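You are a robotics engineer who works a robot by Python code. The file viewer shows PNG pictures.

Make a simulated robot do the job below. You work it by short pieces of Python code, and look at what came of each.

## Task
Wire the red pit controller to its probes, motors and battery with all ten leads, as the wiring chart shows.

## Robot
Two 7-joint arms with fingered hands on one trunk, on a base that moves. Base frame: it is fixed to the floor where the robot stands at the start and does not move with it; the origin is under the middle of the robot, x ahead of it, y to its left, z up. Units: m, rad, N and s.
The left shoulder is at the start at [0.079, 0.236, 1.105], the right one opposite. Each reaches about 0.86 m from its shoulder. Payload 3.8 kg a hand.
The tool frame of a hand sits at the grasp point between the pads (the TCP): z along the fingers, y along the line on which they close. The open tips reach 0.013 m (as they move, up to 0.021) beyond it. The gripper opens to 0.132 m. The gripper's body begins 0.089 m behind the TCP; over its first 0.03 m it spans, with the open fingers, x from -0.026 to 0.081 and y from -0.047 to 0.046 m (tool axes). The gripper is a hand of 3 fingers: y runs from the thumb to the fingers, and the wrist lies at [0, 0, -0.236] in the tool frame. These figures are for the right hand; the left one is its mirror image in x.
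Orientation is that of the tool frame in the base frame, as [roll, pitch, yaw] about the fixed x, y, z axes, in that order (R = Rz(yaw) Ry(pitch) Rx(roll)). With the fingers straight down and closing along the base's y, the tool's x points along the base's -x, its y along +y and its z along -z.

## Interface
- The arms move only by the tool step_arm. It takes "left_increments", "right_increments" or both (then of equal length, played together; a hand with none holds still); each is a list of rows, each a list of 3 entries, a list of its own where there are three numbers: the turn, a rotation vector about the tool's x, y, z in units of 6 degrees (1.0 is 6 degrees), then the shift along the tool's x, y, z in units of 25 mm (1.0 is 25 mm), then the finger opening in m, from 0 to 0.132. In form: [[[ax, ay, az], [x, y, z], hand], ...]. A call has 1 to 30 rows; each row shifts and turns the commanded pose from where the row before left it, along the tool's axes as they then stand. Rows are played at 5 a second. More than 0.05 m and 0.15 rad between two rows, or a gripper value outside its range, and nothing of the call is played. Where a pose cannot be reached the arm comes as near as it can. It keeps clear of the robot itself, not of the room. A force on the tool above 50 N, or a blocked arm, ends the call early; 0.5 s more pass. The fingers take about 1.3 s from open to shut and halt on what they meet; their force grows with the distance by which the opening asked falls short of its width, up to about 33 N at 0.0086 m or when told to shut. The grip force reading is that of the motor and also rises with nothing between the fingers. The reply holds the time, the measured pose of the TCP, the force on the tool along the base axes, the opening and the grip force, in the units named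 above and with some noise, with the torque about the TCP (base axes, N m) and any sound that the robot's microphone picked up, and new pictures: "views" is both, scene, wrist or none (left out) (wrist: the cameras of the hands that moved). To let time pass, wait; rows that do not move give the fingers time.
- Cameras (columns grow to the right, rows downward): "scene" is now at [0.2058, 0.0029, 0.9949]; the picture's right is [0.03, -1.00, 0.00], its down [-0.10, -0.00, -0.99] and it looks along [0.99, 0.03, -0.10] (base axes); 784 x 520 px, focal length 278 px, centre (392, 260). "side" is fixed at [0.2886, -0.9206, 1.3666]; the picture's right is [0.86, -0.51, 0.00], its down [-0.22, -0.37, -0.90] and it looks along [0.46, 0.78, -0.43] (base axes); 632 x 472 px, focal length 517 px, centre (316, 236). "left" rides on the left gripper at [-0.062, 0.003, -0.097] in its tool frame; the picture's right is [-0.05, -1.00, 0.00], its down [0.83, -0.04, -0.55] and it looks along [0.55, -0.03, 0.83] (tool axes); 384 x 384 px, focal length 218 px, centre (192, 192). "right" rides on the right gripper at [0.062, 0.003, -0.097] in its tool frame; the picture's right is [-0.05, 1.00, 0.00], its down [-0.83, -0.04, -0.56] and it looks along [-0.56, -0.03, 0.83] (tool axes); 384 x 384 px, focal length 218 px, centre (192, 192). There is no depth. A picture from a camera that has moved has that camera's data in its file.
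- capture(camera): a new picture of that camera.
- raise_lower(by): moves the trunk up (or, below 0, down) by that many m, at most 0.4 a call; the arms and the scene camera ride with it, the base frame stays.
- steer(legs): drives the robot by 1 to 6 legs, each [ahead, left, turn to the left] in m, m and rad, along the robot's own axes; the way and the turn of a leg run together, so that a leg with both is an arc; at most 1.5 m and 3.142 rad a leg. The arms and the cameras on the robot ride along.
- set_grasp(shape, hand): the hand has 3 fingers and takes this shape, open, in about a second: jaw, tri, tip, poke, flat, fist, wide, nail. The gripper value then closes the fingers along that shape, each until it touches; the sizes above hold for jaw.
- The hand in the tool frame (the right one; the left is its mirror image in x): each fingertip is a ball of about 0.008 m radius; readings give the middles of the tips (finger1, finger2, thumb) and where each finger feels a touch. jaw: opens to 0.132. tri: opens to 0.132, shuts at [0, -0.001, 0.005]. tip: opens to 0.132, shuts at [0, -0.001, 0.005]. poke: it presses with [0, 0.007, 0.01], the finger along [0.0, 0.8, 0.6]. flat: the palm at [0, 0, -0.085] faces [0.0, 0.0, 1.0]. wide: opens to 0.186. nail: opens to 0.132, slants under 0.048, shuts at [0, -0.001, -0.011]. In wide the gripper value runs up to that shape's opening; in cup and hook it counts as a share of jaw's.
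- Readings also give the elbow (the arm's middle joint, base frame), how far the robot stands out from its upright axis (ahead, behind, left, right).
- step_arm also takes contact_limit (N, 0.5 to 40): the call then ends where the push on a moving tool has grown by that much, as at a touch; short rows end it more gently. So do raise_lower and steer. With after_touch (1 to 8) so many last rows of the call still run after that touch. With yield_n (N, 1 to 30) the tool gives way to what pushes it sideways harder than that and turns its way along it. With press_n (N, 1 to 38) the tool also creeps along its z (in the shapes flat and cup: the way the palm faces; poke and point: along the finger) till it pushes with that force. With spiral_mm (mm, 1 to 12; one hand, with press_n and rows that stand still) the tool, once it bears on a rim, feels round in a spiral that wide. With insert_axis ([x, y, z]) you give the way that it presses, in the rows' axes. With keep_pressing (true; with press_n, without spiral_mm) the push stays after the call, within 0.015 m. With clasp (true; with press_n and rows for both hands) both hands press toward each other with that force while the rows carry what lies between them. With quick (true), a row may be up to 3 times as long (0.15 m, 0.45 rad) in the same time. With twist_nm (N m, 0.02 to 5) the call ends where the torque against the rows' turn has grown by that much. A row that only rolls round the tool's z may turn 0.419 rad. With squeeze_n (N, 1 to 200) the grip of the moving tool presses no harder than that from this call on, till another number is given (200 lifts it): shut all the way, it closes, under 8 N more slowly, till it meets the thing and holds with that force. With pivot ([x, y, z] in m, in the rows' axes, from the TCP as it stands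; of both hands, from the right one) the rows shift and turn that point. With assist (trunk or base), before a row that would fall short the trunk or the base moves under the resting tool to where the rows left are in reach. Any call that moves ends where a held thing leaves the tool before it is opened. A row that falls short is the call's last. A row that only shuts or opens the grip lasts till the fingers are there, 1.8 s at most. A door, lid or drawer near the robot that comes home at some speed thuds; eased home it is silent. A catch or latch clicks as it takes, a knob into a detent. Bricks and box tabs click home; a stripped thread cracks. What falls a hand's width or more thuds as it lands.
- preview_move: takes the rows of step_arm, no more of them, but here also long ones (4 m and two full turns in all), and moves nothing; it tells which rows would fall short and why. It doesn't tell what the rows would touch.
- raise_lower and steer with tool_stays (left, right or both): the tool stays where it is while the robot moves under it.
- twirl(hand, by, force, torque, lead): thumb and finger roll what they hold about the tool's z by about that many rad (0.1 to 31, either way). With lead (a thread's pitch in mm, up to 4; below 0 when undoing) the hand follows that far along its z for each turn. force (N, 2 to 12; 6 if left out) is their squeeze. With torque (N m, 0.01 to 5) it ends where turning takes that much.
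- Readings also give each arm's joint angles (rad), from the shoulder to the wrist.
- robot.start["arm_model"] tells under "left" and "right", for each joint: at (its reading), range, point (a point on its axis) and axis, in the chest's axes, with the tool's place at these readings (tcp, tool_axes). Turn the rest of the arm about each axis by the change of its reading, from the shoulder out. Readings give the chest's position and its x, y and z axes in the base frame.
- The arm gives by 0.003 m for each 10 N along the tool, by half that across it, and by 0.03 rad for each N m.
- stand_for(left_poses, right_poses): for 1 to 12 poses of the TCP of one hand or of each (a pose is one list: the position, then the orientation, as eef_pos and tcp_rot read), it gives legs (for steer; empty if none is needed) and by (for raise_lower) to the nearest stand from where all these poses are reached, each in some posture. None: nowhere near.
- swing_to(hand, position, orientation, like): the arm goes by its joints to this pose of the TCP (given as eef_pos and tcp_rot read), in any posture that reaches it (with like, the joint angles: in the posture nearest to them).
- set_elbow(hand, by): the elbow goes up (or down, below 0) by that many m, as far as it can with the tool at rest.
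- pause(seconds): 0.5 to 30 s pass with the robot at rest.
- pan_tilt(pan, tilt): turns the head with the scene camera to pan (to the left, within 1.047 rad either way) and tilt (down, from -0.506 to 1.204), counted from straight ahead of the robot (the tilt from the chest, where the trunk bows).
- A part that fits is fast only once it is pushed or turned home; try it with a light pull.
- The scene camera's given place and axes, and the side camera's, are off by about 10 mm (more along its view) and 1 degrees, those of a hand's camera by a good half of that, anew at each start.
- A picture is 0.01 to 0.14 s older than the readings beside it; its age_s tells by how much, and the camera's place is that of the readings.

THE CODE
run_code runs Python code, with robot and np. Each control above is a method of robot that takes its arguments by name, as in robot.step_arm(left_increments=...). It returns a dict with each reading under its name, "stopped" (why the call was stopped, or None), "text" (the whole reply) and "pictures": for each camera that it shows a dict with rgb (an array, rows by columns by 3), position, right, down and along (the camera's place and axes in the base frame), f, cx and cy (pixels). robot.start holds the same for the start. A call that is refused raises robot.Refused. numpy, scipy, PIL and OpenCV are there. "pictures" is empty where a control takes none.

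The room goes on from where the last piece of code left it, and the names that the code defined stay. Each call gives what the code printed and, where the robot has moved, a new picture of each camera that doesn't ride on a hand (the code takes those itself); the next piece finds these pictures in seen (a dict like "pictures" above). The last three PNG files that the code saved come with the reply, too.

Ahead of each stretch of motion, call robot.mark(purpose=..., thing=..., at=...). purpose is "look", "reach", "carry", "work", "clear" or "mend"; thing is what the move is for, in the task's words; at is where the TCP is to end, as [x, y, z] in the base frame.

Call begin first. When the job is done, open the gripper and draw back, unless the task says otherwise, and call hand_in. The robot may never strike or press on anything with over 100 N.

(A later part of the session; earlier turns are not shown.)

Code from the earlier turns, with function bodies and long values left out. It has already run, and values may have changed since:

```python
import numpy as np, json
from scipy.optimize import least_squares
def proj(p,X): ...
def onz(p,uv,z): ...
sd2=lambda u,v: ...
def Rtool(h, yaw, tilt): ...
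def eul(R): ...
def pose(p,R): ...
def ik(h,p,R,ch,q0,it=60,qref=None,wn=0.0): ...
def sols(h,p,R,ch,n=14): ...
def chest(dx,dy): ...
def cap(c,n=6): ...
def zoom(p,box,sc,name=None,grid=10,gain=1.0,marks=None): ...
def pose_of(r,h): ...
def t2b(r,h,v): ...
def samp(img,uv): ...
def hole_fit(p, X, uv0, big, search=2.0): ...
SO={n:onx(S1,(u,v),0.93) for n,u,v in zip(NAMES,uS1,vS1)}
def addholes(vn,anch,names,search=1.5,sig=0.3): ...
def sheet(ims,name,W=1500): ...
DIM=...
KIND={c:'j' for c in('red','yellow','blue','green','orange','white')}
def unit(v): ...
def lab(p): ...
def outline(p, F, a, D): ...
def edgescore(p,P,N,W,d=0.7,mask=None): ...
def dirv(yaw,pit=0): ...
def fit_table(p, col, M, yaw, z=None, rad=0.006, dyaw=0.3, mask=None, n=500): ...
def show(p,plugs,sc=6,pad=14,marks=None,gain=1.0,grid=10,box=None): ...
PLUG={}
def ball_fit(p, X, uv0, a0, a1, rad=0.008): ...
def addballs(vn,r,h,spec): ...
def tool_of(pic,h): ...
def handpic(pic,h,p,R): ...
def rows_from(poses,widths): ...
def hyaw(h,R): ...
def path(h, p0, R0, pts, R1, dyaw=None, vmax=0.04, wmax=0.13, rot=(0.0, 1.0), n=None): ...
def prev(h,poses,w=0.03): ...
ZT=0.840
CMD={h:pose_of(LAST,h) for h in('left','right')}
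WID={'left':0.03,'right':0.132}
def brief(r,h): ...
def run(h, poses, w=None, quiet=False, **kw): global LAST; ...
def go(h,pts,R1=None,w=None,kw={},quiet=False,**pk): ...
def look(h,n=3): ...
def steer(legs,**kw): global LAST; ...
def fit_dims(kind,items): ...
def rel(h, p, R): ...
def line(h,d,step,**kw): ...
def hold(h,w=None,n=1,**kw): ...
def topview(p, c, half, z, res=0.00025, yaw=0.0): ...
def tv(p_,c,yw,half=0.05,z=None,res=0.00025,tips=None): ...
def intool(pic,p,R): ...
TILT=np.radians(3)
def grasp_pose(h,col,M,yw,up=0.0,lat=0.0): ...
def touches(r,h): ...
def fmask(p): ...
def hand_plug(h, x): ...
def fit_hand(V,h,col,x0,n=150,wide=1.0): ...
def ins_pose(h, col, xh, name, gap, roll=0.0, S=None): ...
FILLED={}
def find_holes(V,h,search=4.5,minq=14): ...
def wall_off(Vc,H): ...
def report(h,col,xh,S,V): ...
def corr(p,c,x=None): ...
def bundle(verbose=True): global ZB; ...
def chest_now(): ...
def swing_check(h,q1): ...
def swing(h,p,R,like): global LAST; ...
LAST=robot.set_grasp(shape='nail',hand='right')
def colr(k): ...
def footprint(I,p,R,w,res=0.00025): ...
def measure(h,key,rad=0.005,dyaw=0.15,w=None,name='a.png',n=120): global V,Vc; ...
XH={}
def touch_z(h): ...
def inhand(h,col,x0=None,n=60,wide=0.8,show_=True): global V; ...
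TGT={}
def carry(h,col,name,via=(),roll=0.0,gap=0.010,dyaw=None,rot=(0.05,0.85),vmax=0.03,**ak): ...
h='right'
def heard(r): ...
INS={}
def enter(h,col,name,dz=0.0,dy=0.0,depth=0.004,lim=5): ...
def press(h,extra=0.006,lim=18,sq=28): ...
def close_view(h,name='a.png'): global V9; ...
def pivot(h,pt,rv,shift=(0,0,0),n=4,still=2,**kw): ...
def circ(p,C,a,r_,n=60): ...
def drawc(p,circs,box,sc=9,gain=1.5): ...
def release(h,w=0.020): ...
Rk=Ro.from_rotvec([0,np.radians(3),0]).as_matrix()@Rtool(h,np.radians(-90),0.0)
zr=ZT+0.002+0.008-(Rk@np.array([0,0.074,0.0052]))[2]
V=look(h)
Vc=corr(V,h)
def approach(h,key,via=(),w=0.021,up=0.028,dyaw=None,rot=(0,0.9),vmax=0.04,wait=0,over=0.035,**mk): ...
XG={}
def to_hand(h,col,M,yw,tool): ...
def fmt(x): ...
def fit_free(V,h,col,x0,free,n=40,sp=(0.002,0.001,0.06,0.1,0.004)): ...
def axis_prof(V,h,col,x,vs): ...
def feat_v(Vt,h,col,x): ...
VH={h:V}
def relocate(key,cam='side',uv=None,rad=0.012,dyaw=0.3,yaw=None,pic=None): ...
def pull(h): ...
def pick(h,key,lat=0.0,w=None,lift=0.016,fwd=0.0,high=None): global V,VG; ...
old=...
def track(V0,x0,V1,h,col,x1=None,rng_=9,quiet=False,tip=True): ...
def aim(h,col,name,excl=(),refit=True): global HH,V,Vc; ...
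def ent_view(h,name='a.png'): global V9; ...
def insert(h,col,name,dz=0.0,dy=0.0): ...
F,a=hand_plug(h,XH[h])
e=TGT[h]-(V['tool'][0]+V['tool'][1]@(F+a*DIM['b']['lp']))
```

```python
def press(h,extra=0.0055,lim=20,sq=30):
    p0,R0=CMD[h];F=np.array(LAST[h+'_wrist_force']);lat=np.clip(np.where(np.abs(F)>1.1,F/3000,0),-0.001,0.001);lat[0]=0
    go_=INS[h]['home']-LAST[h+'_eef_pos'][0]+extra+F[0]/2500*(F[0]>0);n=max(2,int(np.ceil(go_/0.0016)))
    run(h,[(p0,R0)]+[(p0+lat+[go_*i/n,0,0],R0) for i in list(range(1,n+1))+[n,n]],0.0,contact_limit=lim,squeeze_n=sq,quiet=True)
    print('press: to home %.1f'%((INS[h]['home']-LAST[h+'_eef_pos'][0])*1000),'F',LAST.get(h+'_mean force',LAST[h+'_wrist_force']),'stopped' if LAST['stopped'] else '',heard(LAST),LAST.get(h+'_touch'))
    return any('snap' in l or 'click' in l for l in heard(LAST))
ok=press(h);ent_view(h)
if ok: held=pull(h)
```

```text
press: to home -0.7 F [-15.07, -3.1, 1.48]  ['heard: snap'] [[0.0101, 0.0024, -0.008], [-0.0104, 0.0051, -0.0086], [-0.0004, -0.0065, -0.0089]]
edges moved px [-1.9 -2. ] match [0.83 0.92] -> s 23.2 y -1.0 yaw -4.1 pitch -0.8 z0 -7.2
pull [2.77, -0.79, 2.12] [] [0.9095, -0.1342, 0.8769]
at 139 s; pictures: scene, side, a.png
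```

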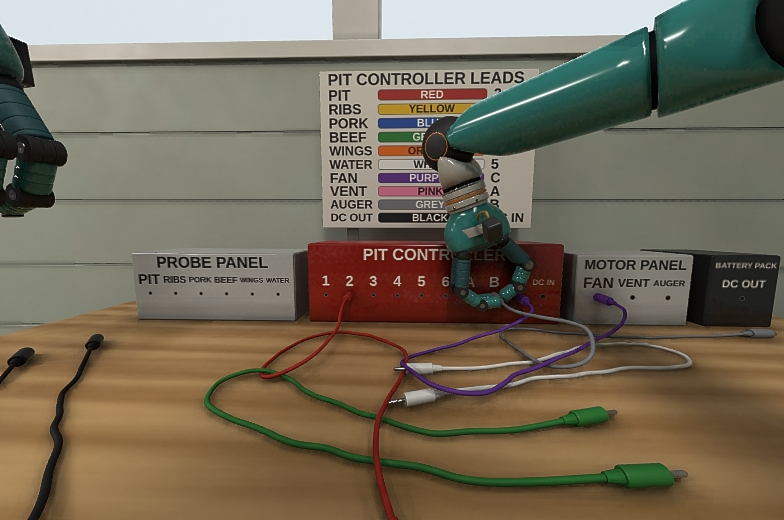

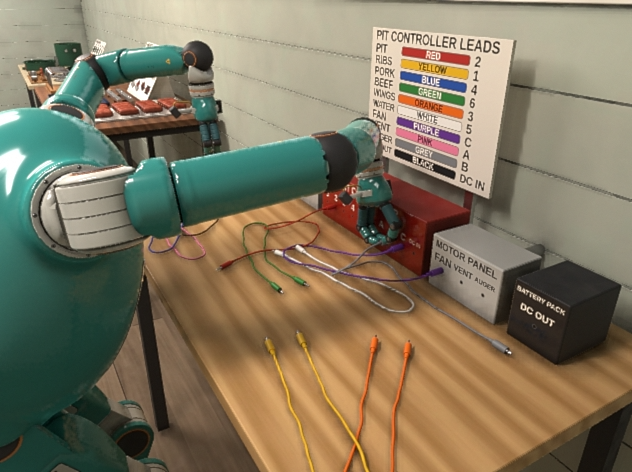

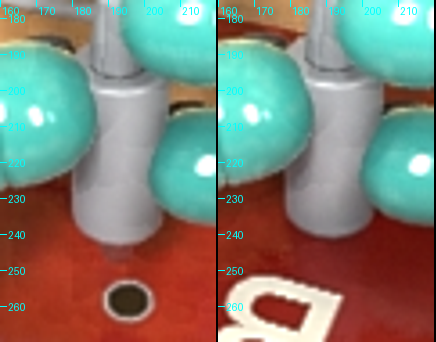

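```python
def release(h,w=0.019):
    F=np.array(LAST[h+'_mean force']);p0,R0=CMD[h];p1=p0+np.clip(F/2700,-0.002,0.002);upv=-R0[:,2].copy();upv[0]=0
    robot.mark(purpose="clear",thing=f"{INS[h]['col']} lead's plug in socket {INS[h]['name']}",at=[float(v) for v in p1+[-0.02,0,0]+upv*0.045])
    run(h,[(p0,R0),(p1,R0),(p1,R0)],[0.0,w],quiet=True);FILLED[INS[h]['name']]=INS[h]['col'];print('released',LAST[h+'_width'],LAST[h+'_wrist_force'],LAST.get(h+'_touch'),heard(LAST))
    return [p1+[-0.006,0,0]+upv*0.02,p1+[-0.022,0,0]+upv*0.048]
relocate('grey2',rad=0.006)
via=release(h);p0,R0=CMD[h];Mg2=PLUG['grey2'][0]
robot.mark(purpose="reach",thing="grey lead's second plug",at=[0.836,float(Mg2[1]+0.008),0.86])
ps=path(h,p0,R0,via+[[0.83,-0.30,0.96],[0.83,Mg2[1]+0.02,0.935],[0.835,Mg2[1]+0.009,0.893]],Rk,rot=(0.15,0.8),vmax=0.04);ps.append(ps[-1])
run(h,ps,[0.019 if i<3 else 0.132 for i in range(len(ps)-1)])
measure(h,'grey2')
```

```text
grey2 [ 0.8912 -0.4769  0.8462] -89 724 moved [ 0. -2.  0.]
released 0.02 [-0.8, -0.2, 0.3] None []
t 144.6 right p [0.8353, -0.4644, 0.8915] rot [-3.086, -0.003, 1.577] F [-0.4, 0.3, -1.2] w 0.1304 g 0.0 q [1.763, 1.461, -1.384, 1.265, 1.775, -1.532, 0.194] elb [0.5489, -0.5004, 1.1509] stop None
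   off aim mm [ 0.3  3.5 -1.5] mrad [3. 3. 6.]
grey2 [ 0.8893 -0.477   0.8462] yaw -88.2 score 453 moved mm [-1.9 -0.1  0. ]
at 145 s; pictures: scene, side, a.png
```

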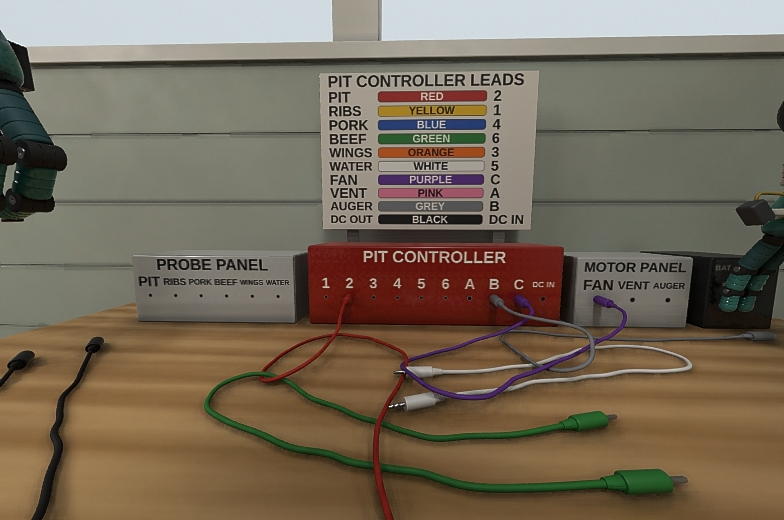

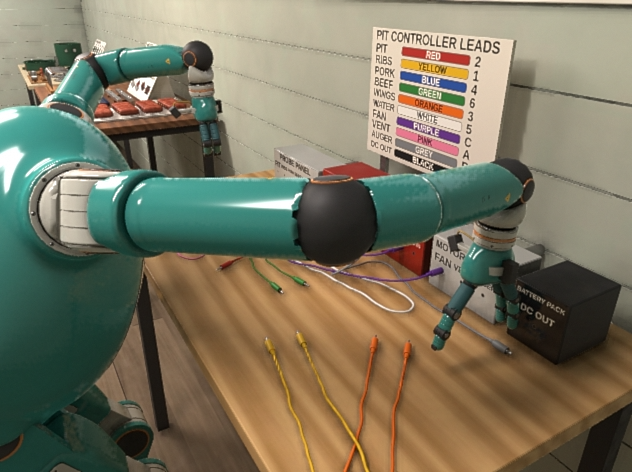

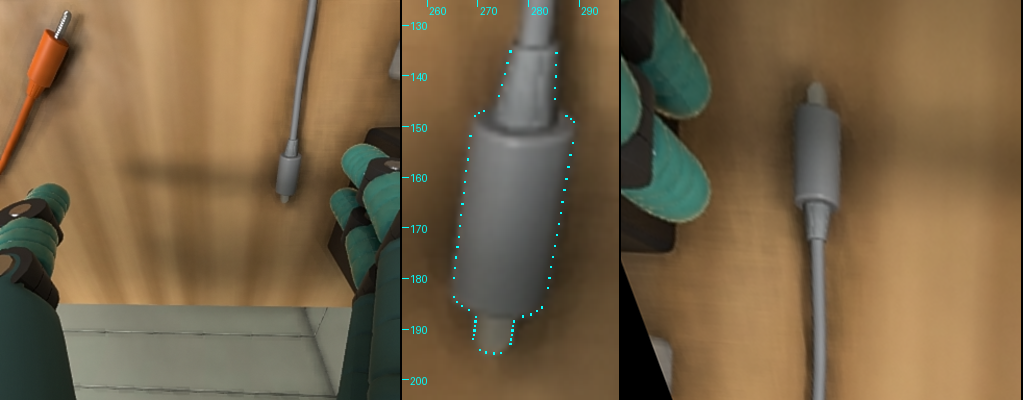

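```python
robot.mark(purpose="work",thing="grey lead's second plug, raked away from the battery pack",at=[0.796,-0.469,float(zr)])
p,R=rel(h,np.array([0.837,-0.470,zr-0.001]),Rk);p0,R0=CMD[h]
run(h,path(h,p0,R0,[p+[0,0,0.008],p,p+[-0.008,0,0],p+[-0.042,0,0]],R,vmax=0.010),quiet=True);print(LAST['right_eef_pos'],LAST['stopped'])
V=look(h);Vc=corr(V,h);M,yw,q=fit_table(Vc,'grey',np.array([0.854,-0.476,0.8462]),np.radians(-95),rad=0.006,dyaw=0.3,mask=fmask(Vc),n=250);PLUG['grey2']=[M,yw];print(M,np.degrees(yw),q)
p0=CMD[h][0]
if M[0]<0.864 and q>250: approach(h,'grey2',via=[p0+[0.003,0,0.03]],wait=2,vmax=0.015,over=0.02,rot=(0.2,0.9))
else: sheet([zoom(V,(0,0,384,384),1.4,grid=50)],'a.png')
```

```text
[0.7965, -0.4706, 0.8571] None
[ 0.8571 -0.477   0.8462] -95.24358621239267 343.23991851576284
t 149.6 right p [0.8598, -0.4663, 0.8653] rot [3.142, 0.052, 1.482] F [-0.3, -0.2, 0.4] w 0.0264 g 0.0 q [1.74, 1.405, -1.403, 1.232, 1.705, -1.447, 0.309] elb [0.5659, -0.4892, 1.1368] stop None
   off aim mm [ 1.9  2.  -1.7] mrad [0. 0. 3.]
grey2 [ 0.8579 -0.4785  0.8462] yaw -95.9 score 402 moved mm [ 0.8 -1.6  0. ]
at 150 s; pictures: scene, side, a.png
```

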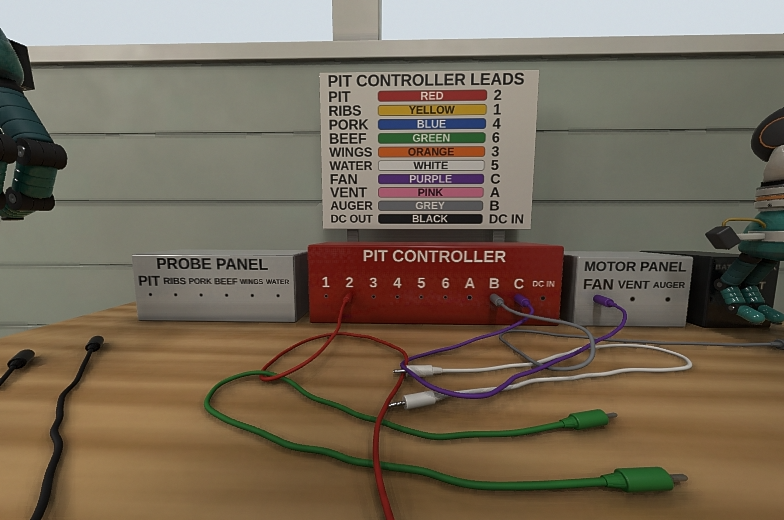

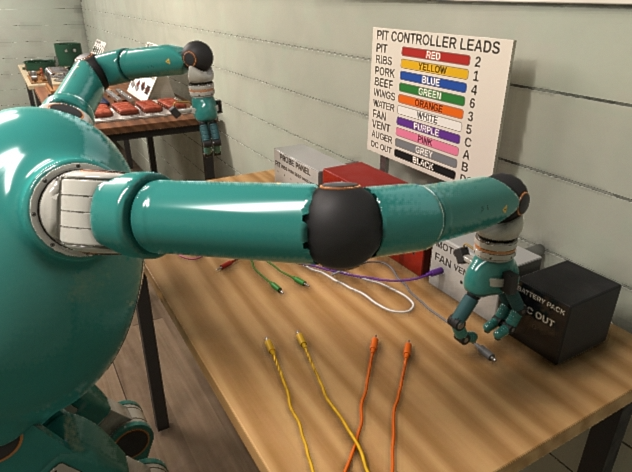

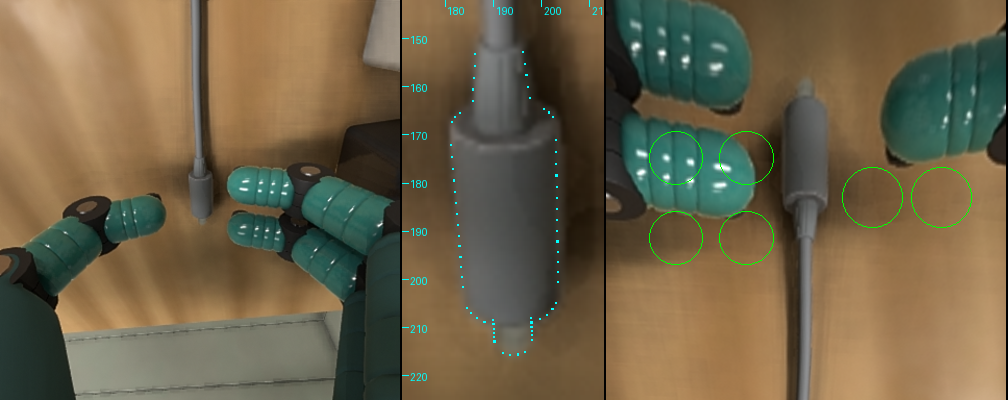

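```python
if pick(h,'grey2'):
    p0=CMD[h][0]
    old=carry(h,'grey','AUGER',via=[p0+[-0.015,0.015,0.025]],rot=(0.0,0.8))
```

```text
down [0.8602, -0.4702, 0.84] [0.0, 0.0, 0.2] still off [-0.3  2.3  0. ] score 392
shut [0.8586, -0.4682, 0.8371] [0.28, -0.16, 1.64] 0.0082 4.3 [[0.0122, 0.0082, -0.0059], [-0.0115, 0.0057, -0.0096], [-0.0003, -0.0074, -0.0115]]
on table: s 23.3 y -0.9 yaw -3.7 pitch -2.9 z0 -9.1 264
lifted 0.0049 28.1 [[0.0111, 0.0039, -0.0106], [-0.0112, 0.0054, -0.0102], [-0.0001, -0.0052, -0.0123]] None
edges moved px [-1.  -0.1] match [0.9  0.98] -> s 23.3 y -0.5 yaw -4.0 pitch -1.8 z0 -8.6
t 159.4 right p [0.8928, -0.3935, 0.8748] rot [-3.14, 0.031, -3.068] F [0.5, -1.1, 0.6] w 0.005 g 28.2 q [1.749, 1.283, -1.309, 1.223, 1.677, -1.475, -1.304] elb [0.5926, -0.4637, 1.1264] stop None
   right_touch: [[0.011, 0.0046, -0.0103], [-0.011, 0.0051, -0.0103], [0.0005, -0.0056, -0.0109]]
   off aim mm [ 0.5 -1.7 -1.6] mrad [1. 1. 5.]
holes ['AUGER'] offset mm [ 0.4 -0.3  0.5] res px [ 0. -0.]
socket minus pin tip mm [9.9 1.3 2.2] plug yaw, pitch deg [ 0.3 -0.1]
edges moved px [ 0.7 -0.1] match [0.6  0.87] -> s 23.3 y -0.4 yaw -4.0 pitch -2.9 z0 -8.9
socket minus pin tip mm [10.   1.2  2.3] plug yaw, pitch deg [ 0.3 -0.6]
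at 159 s; pictures: scene, side, b.png, a.png
```

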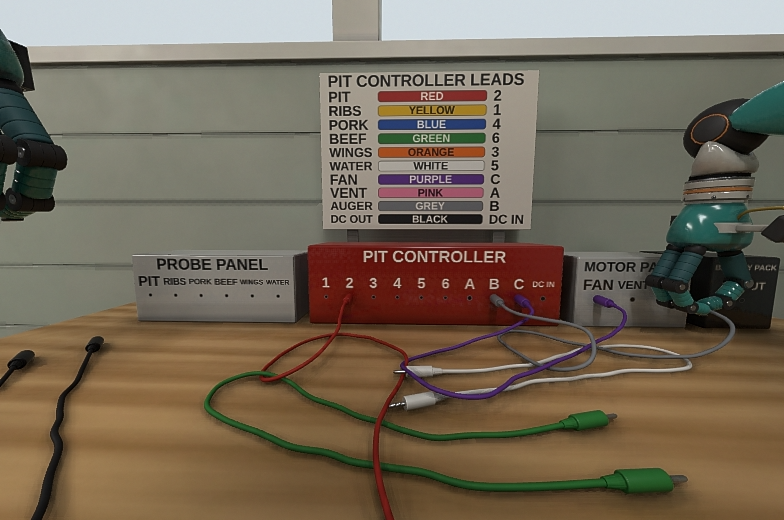

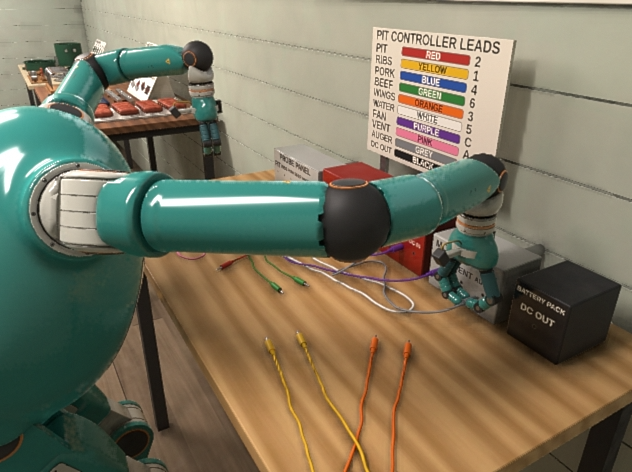

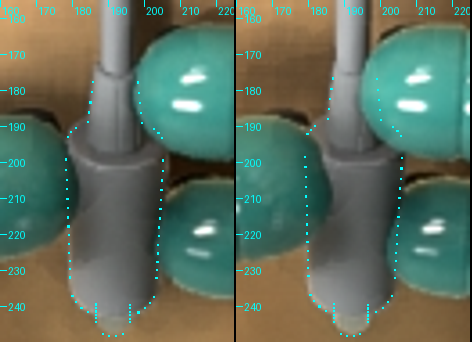

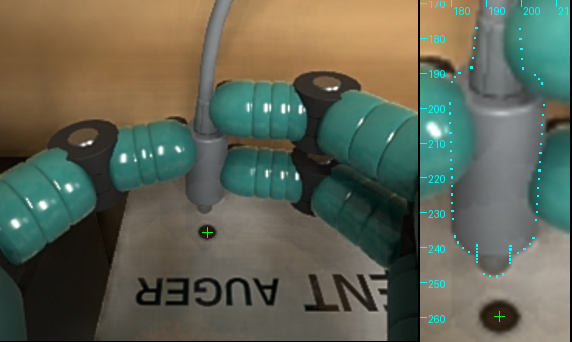

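```python
def insert(h,col,name,dz=0.0,dy=0.0):
    enter(h,col,name,lim=3.0,depth=0.0035 if KIND[col]=='b' else 0.005,dz=dz,dy=dy);dep=LAST[h+'_eef_pos'][0]-INS[h]['wall'];F=LAST[h+'_wrist_force']
    x=ent_view(h)
    if (dep<0.0012 and F[0]<0.8) or abs(x[3]-XH[h][3])>0.04: print('not in cleanly');return False
    ok=press(h);ent_view(h)
    return ok and pull(h)>1.5
ok=insert(h,'grey','AUGER',dy=-0.0002);print(ok)
```

```text
enter: depth 1.9 F [0.3, 0.1, 0.3] stopped []
edges moved px [-0.1 -0.8] match [0.94 0.87] -> s 23.3 y 0.0 yaw -6.0 pitch -3.2 z0 -8.5
press: to home -0.6 F [-12.4, -0.37, -1.06]  ['heard: snap'] [[0.0106, 0.0039, -0.0107], [-0.0111, 0.0069, -0.0098], [-0.0009, -0.0057, -0.0104]]
edges moved px [-2.2 -3.1] match [0.9  0.77] -> s 23.3 y 0.0 yaw -2.2 pitch -3.0 z0 -6.9
pull [1.77, -2.17, -1.0] [] [0.9124, -0.3918, 0.8768]
True
at 165 s; pictures: scene, side, a.png
```

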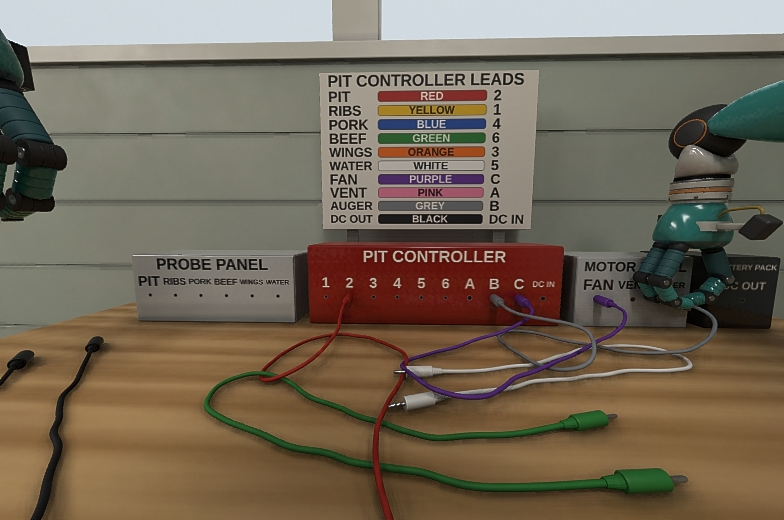

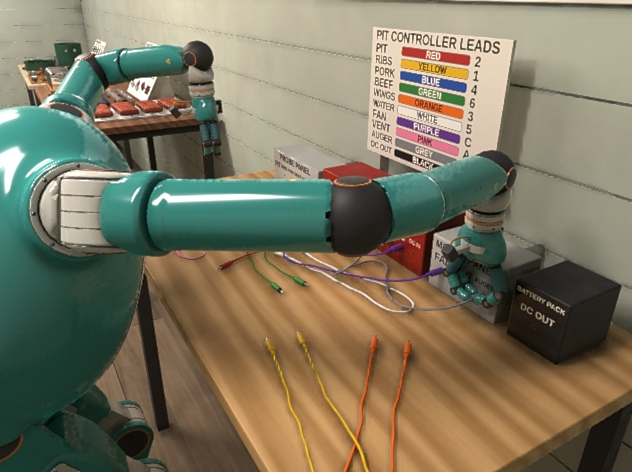

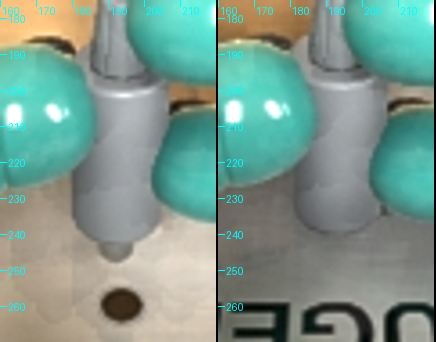

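```python
via=release(h);p0,R0=CMD[h]
robot.mark(purpose="reach",thing="white lead's plug",at=[0.735,-0.01,0.84])
ps=path(h,p0,R0,via+[[0.80,-0.25,0.96],[0.76,-0.03,0.94]],Rtool(h,np.radians(100),TILT),rot=(0.12,1.0),vmax=0.04);ps.append(ps[-1]);t=prev(h,ps[:31],0.019);print(t[:200])
if t.startswith('every'):
    run(h,ps,0.019);V=look(h);S7=cap('scene',4)
    sheet([zoom(V,(0,0,384,384),1.8,grid=50),zoom(S7,(360,335,520,425),4.6,grid=20,gain=1.3)],'a.png')
```

```text
released 0.0194 [-0.6, 0.2, -0.5] None []
every row is in reach
right fingertips at the last pose, as now bent (base frame): [[0.744, -0.046, 0.951], [0.74, -0.022, 0.952], [0.778, -0.028, 0.953]]
t 170.1 right p [0.7603, -0.0299, 0.9391] rot [-3.14, 0.051, -1.392] F [-0.4, 0.4, 0.2] w 0.0198 g 0.1 q [1.972, 0.813, -1.206, 1.737, 1.712, -1.614, -1.948] elb [0.6745, -0.3277, 1.1471] stop None
   off aim mm [ 0.3  0.1 -0.9] mrad [-1. -2.  4.]
at 170 s; pictures: scene, side, a.png
```

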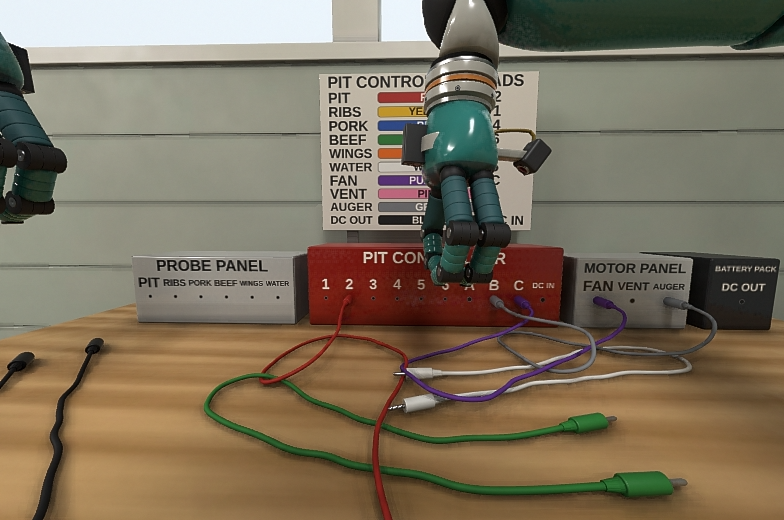

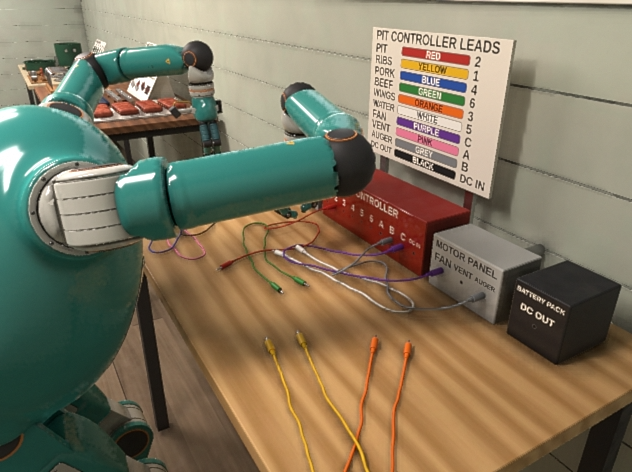

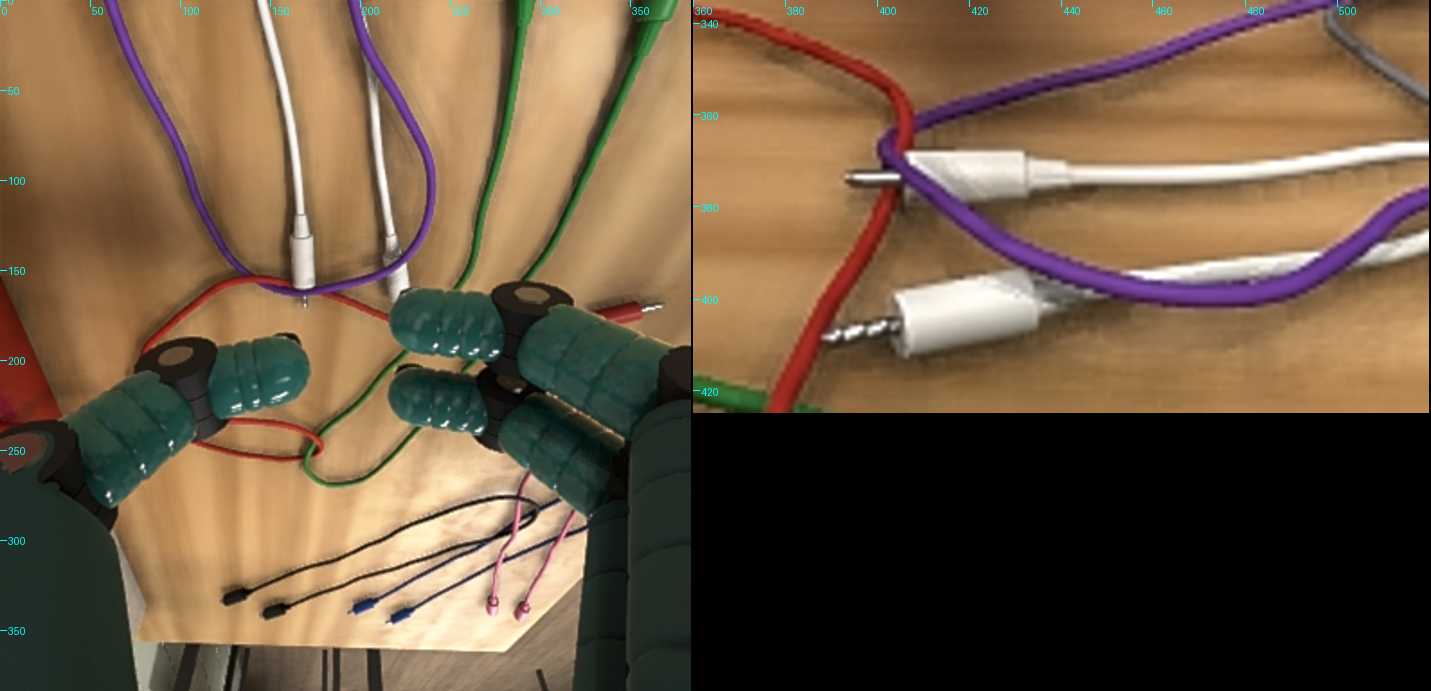

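```python
Vc=corr(V,h)
for k,uv,y_ in(('white2',(167.5,143),92),('white1',(219,153),108)):
    M,yw,q=fit_table(Vc,'white',onz(Vc,uv,ZT+0.0054),np.radians(y_),rad=0.003,dyaw=0.15,mask=fmask(Vc),n=80);PLUG[k]=[M,yw];print(k,M,np.degrees(yw),q)
M,yw=PLUG['white2'];p,R=grasp_pose(h,'white',M,yw,up=0.028);p=p-dirv(yw)*0.018
ps=path(h,*CMD[h],[p+[0,0,0.03],p],R,vmax=0.025);run(h,ps+[ps[-1]],0.018)
measure(h,'white2',rad=0.002,dyaw=0.08)
```

```text
white2 [ 0.7788 -0.0074  0.8454] 96.88382777546164 900.9935753659094
white1 [ 0.7309 -0.0056  0.8454] 109.33864292081256 450.1885307635125
t 171.5 right p [0.7849, -0.0339, 0.8672] rot [-3.136, 0.048, -1.448] F [-0.3, -0.1, 0.0] w 0.019 g 0.0 q [1.873, 0.782, -1.286, 1.676, 1.592, -1.504, -1.965] elb [0.6761, -0.3245, 1.1083] stop None
   off aim mm [2.8 0.5 0.2] mrad [-4. -6.  2.]
white2 [ 0.7795 -0.0054  0.8454] yaw 95.8 score 774 moved mm [0.6 2.  0. ]
at 172 s; pictures: scene, side, a.png
```

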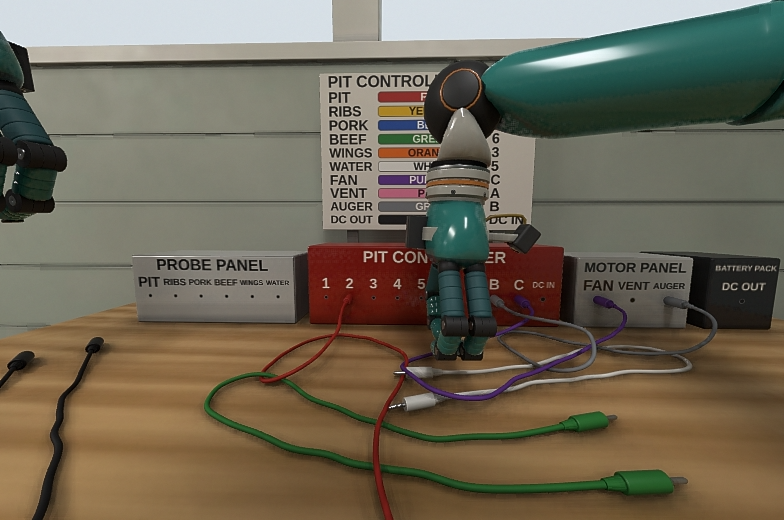

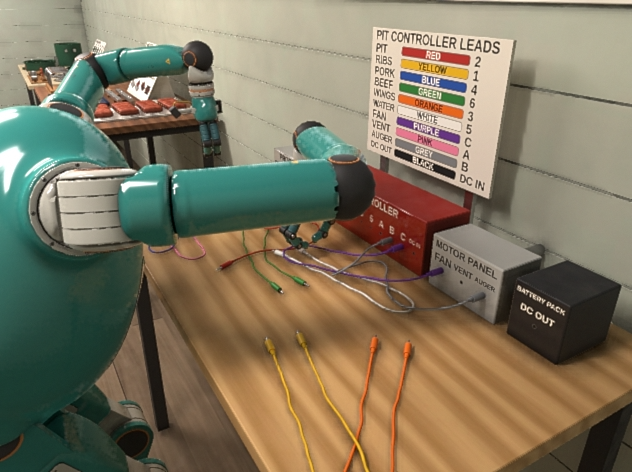

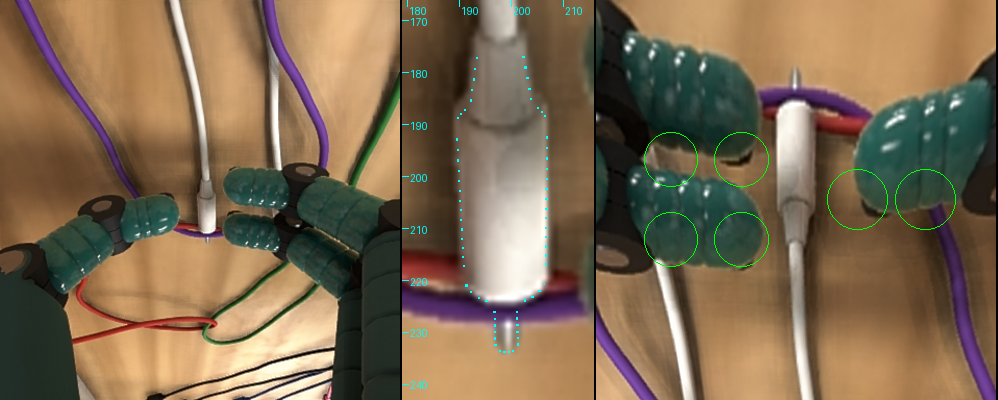

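```python
def pick(h,key,lat=0.0,w=None,lift=0.016,fwd=0.0,high=None,back=0.0,out=0.0):
    global VG,V
    col=colr(key);w=WID[h] if w is None else w;rb=DIM[KIND[col]]['rb'];a=dirv(PLUG[key][1])
    def target(up):
        g,R=grasp_pose(h,col,*PLUG[key],up=up,lat=lat);return rel(h,g+dirv(PLUG[key][1])*fwd,R)
    p,R=target(0.002 if high is None else high+0.001);p0,R0=CMD[h];pb=p-a*back
    run(h,path(h,p0,R0,[pb+[0,0,0.4*(p0[2]-p[2])]]+([pb,pb+a*back*0.2] if back else [])+[p],R,vmax=0.009 if back else 0.012,rot=(0,0.5)),w,quiet=True)
    if LAST['stopped']: brief(LAST,h);return False
    V=look(h,2);Vc=corr(V,h);M,yw,q=fit_table(Vc,col,*PLUG[key],z=ZT+rb,rad=0.002,dyaw=0.04,mask=fmask(Vc),n=25);PLUG[key]=[M,yw]
    p0,R0=CMD[h];d=target(0)[0]-p0;d[2]=0;print('down',LAST[h+'_eef_pos'],LAST[h+'_wrist_force'],'still off',(d*1000).round(1),'score',round(q))
    if np.linalg.norm(d)>0.007 or LAST[h+'_wrist_force'][2]>4: show(Vc,[(col,M+dirv(yw)*0.0125,dirv(yw))],-500,40).save('b.png');return False
    if np.linalg.norm(d)<0.0008: d*=0
    if high is None: run(h,[(p0,R0)]+[(p0+d,R0)]*8,[w]*4+[0.0]*4,press_n=3,squeeze_n=5,quiet=True)
    else: run(h,[(p0,R0)]+[(p0+d,R0)]*5,[w]+[0.0]*4,squeeze_n=5,quiet=True)
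    print('shut',LAST[h+'_eef_pos'],LAST[h+'_mean force'],LAST[h+'_width'],LAST[h+'_gripper_force'],LAST.get(h+'_touch'))
    if touch_z(h)[1]<3: hold(h,0.0,3,quiet=True,**({'press_n':3} if high is None else {}));print('shut2',LAST[h+'_eef_pos'],LAST[h+'_width'],LAST.get(h+'_touch'))
    VG=look(h,2);x0=to_hand(h,col,M,yw,VG['tool']);x0[1]=-0.0005;x0[2]=-0.03;XG[h],_,q=fit_free(VG,h,col,x0,(0,1,2),40,(0.002,0.001,0.1,0,0));print('on table:',fmt(XG[h]),round(q))
    robot.mark(purpose="carry",thing=f"{col} lead's plug",at=[float(v) for v in CMD[h][0]+[0,0,lift]-a*out])
    if out:
        p0,R0=CMD[h];run(h,path(h,p0,R0,[p0+[0,0,0.004],p0+[0,0,0.005]-a*out,p0+[0,0,lift*0.6]-a*out],R0,vmax=0.006),quiet=True)
    else: line(h,[0,0,lift*0.6],0.004,quiet=True)
    if LAST['stopped']: brief(LAST,h);return False
    p0,R0=CMD[h];run(h,[(p0+[0,0,lift*0.4*t],R0) for t in(0,0.4,0.8,1,1)],squeeze_n=28,quiet=True)
    print('lifted',LAST[h+'_width'],LAST[h+'_gripper_force'],LAST.get(h+'_touch'),LAST['stopped'])
    z0,nt=touch_z(h);V=look(h);VH[h]=V
    if z0 is None: sheet([zoom(V,(110,120,280,270),3)],'b.png');return False
    XH[h],Vt=track(VG,XG[h],V,h,col,rng_=10,tip=False)
    sheet([show(intool(corr(VG,h),*VG['tool']),[(col,*hand_plug(h,XG[h]))],3.6,box=(150,155,230,255),gain=1.2),show(Vt,[(col,*hand_plug(h,XH[h]))],3.6,box=(150,155,230,255),gain=1.2),zoom(V,(0,0,384,384),360/384,grid=0)],'b.png')
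    return nt==3 and abs(XH[h][3])<0.2 and abs(XH[h][2])<0.2 and 0.0185<XH[h][0]<0.026
SG=0.021
print(pick(h,'white2',back=0.018,out=0.018))
```

```text
down [0.7792, -0.0169, 0.841] [0.1, -0.1, 0.5] still off [2.1 0.7 0. ] score 645
shut [0.7795, -0.0152, 0.8365] [0.13, -0.42, 1.8] 0.0049 5.0 [[0.0111, 0.0039, -0.009], [-0.012, 0.0042, -0.0092], [0.0002, -0.0064, -0.0094]]
on table: s 20.5 y -1.1 yaw -1.3 pitch -3.5 z0 -8.9 407
lifted 0.0021 27.2 [[0.0108, 0.0025, -0.0074], [-0.0119, 0.0039, -0.007], [-0.0001, -0.0048, -0.0084]] None
edges moved px [-1.2 -1.9] match [0.85 0.82] -> s 20.5 y -0.7 yaw -1.4 pitch -4.2 z0 -7.8
True
at 178 s; pictures: scene, side, b.png
```

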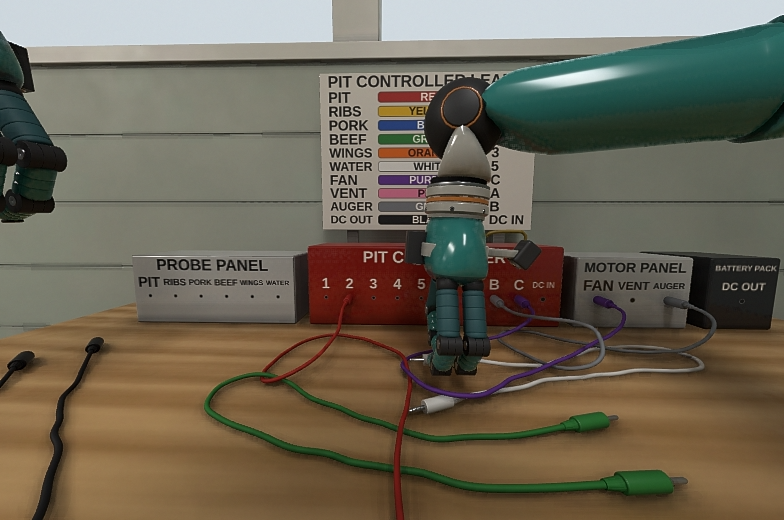

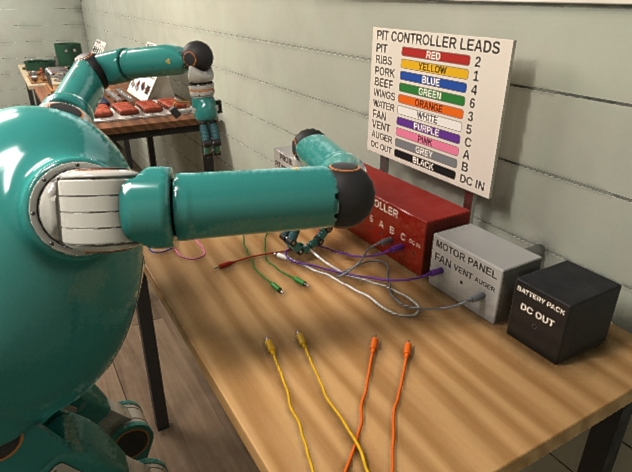

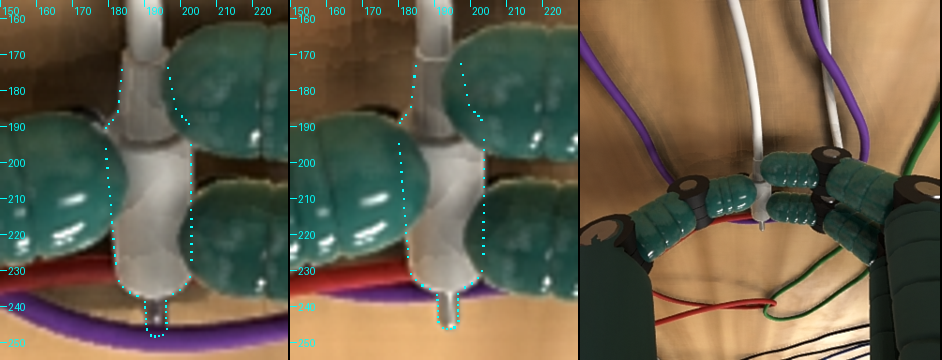

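```python
def aim(h,col,name,excl=(),refit=True):
    global V,Vc,HH
    V=look(h);Vc,HH=find_holes(V,h);print('touch',LAST.get(h+'_touch'))
    HH={n:v for n,v in HH.items() if n not in excl and abs(SO[n][1]-SO[name][1])<0.13}
    if name in HH:
        d0=HH[name][2];HH={n:v for n,v in HH.items() if abs(v[2][1]-d0[1])<1.2 and abs(v[2][0]-d0[0])<3.0}
    d=wall_off(Vc,HH) if HH else np.zeros(3);old=XH[h].copy();S=SO[name]+d;TGT[h]=S;report(h,col,old,S,V)
    if refit:
        x,Vt=track(VH[h],old,V,h,col,rng_=3 if refit is True else refit,tip=False);small=abs(x[3]-old[3])<0.03 and abs(x[4]-old[4])<0.0008;XH[h]=(x+old)/2 if small else x;XH[h][1:3]=x[1:3];report(h,col,XH[h],S,V)
    Vt=intool(Vc,*V['tool']);uv=proj(Vc,S)
    sheet([zoom(V,(60,110,330,330),1.55,grid=0,marks=[tuple(v[0]) for v in HH.values()]),show(Vt,[(col,*hand_plug(h,XH[h]))],-342,8,gain=1.2,marks=[tuple(uv)])],'a.png')
    return old
p0=CMD[h][0]
old=carry(h,'white','5',via=[p0+[0.005,0.0,0.04]],rot=(0.1,0.85))
```

```text
t 181.8 right p [0.8898, -0.0197, 0.8788] rot [-3.135, 0.076, -3.117] F [-0.3, -1.4, -0.2] w 0.0018 g 27.7 q [1.948, 0.576, -1.304, 1.168, 1.525, -1.532, -0.583] elb [0.6878, -0.2548, 1.1164] stop None
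   right_touch: [[0.0101, 0.0027, -0.0076], [-0.0114, 0.0041, -0.0071], [-0.0007, -0.0047, -0.0072]]
   off aim mm [1.1 1.3 1.6] mrad [-5. -3. -1.]
touch [[0.0101, 0.0027, -0.0076], [-0.0114, 0.0041, -0.0071], [-0.0007, -0.0047, -0.0072]]
holes ['4', '5', '6'] offset mm [-0.2  0.3  1.3] res px [ 0.1 -0.1 -0.2  0.   0.1  0. ]
socket minus pin tip mm [ 8.7 -1.  -0.4] plug yaw, pitch deg [-0.1  0.2]
edges moved px [-2.  0.] match [0.6  0.94] -> s 20.5 y -0.7 yaw -1.0 pitch -1.2 z0 -7.0
socket minus pin tip mm [ 8.7 -1.3 -1.3] plug yaw, pitch deg [0.4 3.2]
at 182 s; pictures: scene, side, a.png
```

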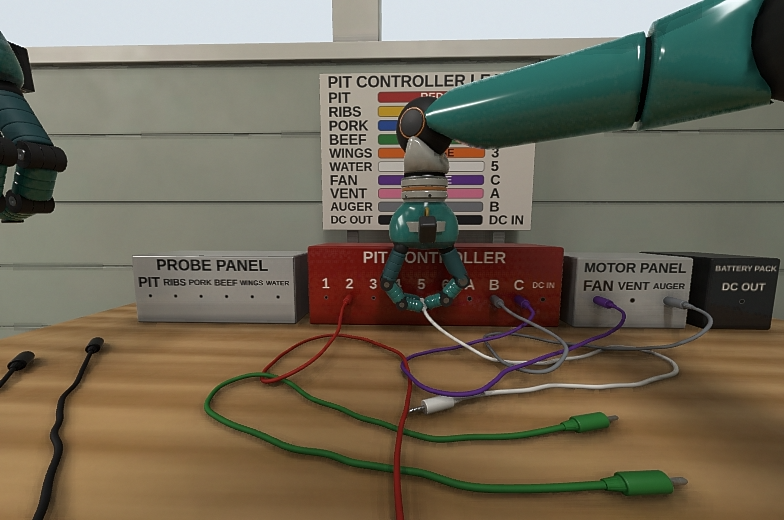

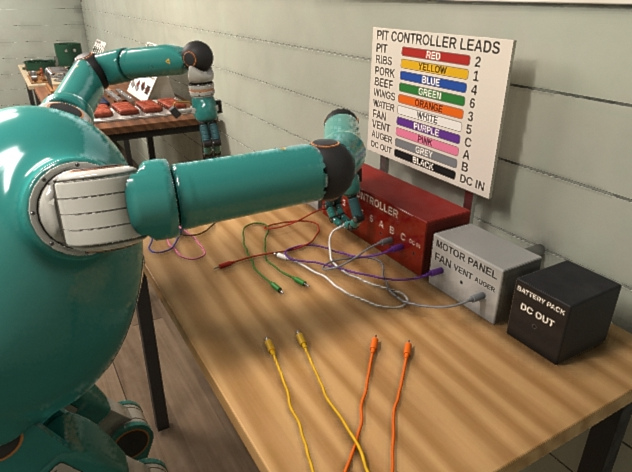

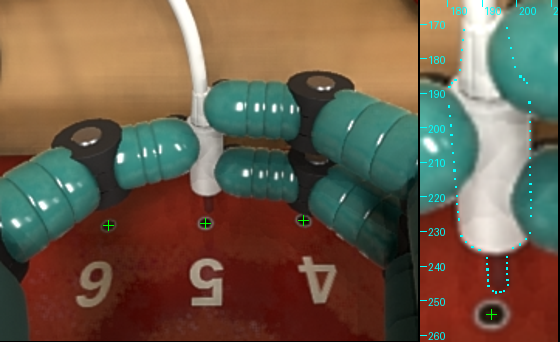

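```python
def track(V0,x0,V1,h,col,x1=None,rng_=9,quiet=False,tip=False):
    x1=np.array(x0 if x1 is None else x1);x1,Vt,q=fit_free(V1,h,col,x1,(1,2),15,(0,0.001,0.05,0,0));fv=feat_v(Vt,h,col,x0);sh=[];cs=[]
    for lo,hi in((fv[0]-4,fv[1]+4),(fv[2]-6,fv[3]+4 if tip else fv[2]+3.5)):
        vs=np.arange(lo,hi,0.2);g0=axis_prof(V0,h,col,x0,vs);ds=np.arange(-rng_,min(rng_,4),0.1)
        c=[np.corrcoef(g0,axis_prof(V1,h,col,x1,vs+d))[0,1] for d in ds];sh.append(ds[np.argmax(c)]);cs.append(max(c))
    raw=list(sh)
    if cs[0]<0.78 and cs[1]>=0.78: sh[0]=sh[1]
    elif cs[1]<0.78 and cs[0]>=0.78: sh[1]=sh[0]
    elif cs[0]<0.78: sh=[0,0]
    def f(y):
        x=x1.copy();x[0]=x0[0];x[3:5]=y;v=feat_v(Vt,h,col,x)-fv;return [(v[0]+v[1])/2-sh[0],((v[2]+v[3])/2 if tip else v[2])-sh[1]]
    x=x1.copy();x[0]=x0[0];x[3:5]=least_squares(f,x0[3:5],x_scale=[0.02,0.001]).x
    x,Vt,q=fit_free(V1,h,col,x,(1,2),0)
    if not quiet: print('edges moved px',np.round(raw,1),'match',np.round(cs,2),'->',fmt(x))
    return x,Vt
XH[h][3:5]=old[3:5]
ok=insert(h,'white','5',dy=0.0002);print(ok)
```

```text
enter: depth 4.2 F [-2.1, -0.4, -0.3]  []
edges moved px [-0.2 -0.2] match [0.95 1.  ] -> s 20.5 y -0.7 yaw -1.1 pitch -4.2 z0 -7.7
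press: to home -0.8 F [-13.81, -1.9, 0.09]  ['heard: snap'] [[0.01, 0.0019, -0.0066], [-0.0103, 0.004, -0.0066], [-0.0018, -0.006, -0.0068]]
edges moved px [-1.2 -1.2] match [0.8  0.99] -> s 20.5 y -1.1 yaw -1.7 pitch -4.0 z0 -6.9
pull [3.71, 0.5, 0.19] [] [0.9128, -0.0204, 0.8771]
True
at 188 s; pictures: scene, side, a.png
```

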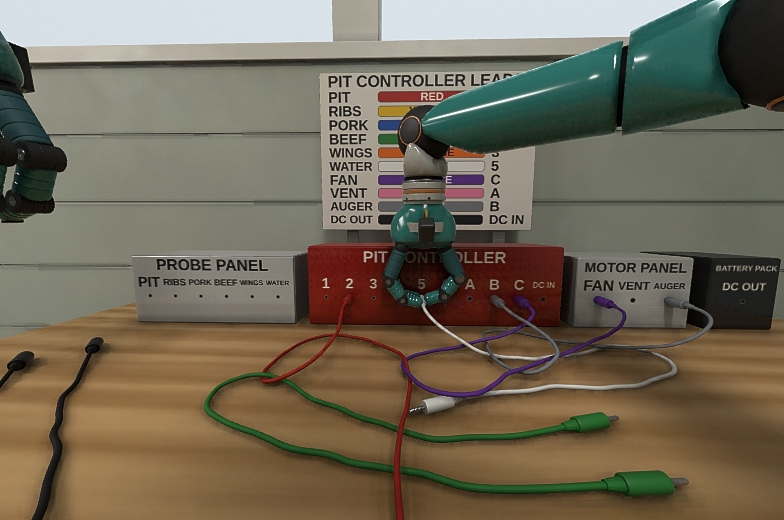

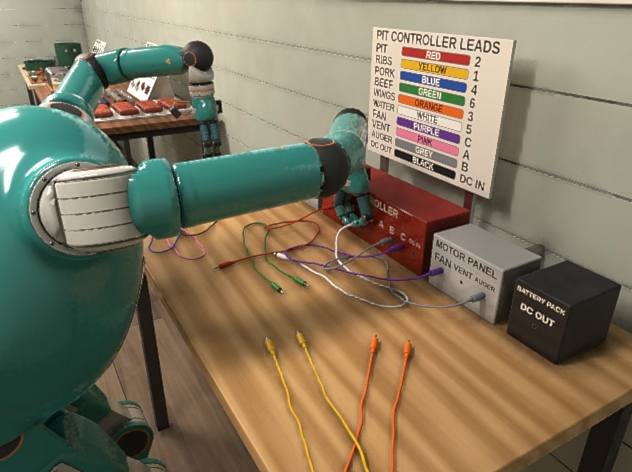

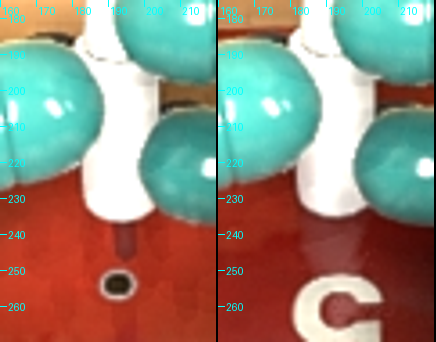

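```python
im=relocate('white1',cam='scene',uv=(438,403),yaw=120)
via=release(h)
M,yw=PLUG['white1'];p,R=grasp_pose(h,'white',M,yw,up=0.030);p=p+dirv(yw)*0.008
robot.mark(purpose="reach",thing="white lead's second plug",at=[float(v) for v in p-[0,0,0.03]])
ps=path(h,*CMD[h],via+[[0.79,-0.02,0.935],p+[0,0,0.025],p],R,vmax=0.03,rot=(0.15,0.9));ps.append(ps[-1]);t=prev(h,ps[:31],0.018);print(t[:200])
if t.startswith('every'):
    run(h,ps,0.018);measure(h,'white1',rad=0.004,dyaw=0.15)
```

```text
white1 [ 0.7321 -0.0242  0.8454] 118 646 moved [  1. -19.   0.]
released 0.0196 [0.0, -0.2, 0.6] None []
every row is in reach
right fingertips at the last pose, as now bent (base frame): [[0.723, -0.042, 0.878], [0.711, -0.021, 0.88], [0.75, -0.015, 0.881]]
t 193.2 right p [0.7316, -0.0231, 0.8686] rot [3.137, 0.045, -1.087] F [0.1, 0.4, -0.5] w 0.0183 g 0.1 q [1.845, 0.775, -1.244, 1.841, 1.588, -1.546, -2.159] elb [0.6787, -0.3251, 1.1007] stop None
   off aim mm [-0.8  1.7 -0.4] mrad [-9.  1. -4.]
white1 [ 0.7293 -0.0196  0.8454] yaw 115.7 score 620 moved mm [-2.7  4.5  0. ]
at 193 s; pictures: scene, side, a.png
```

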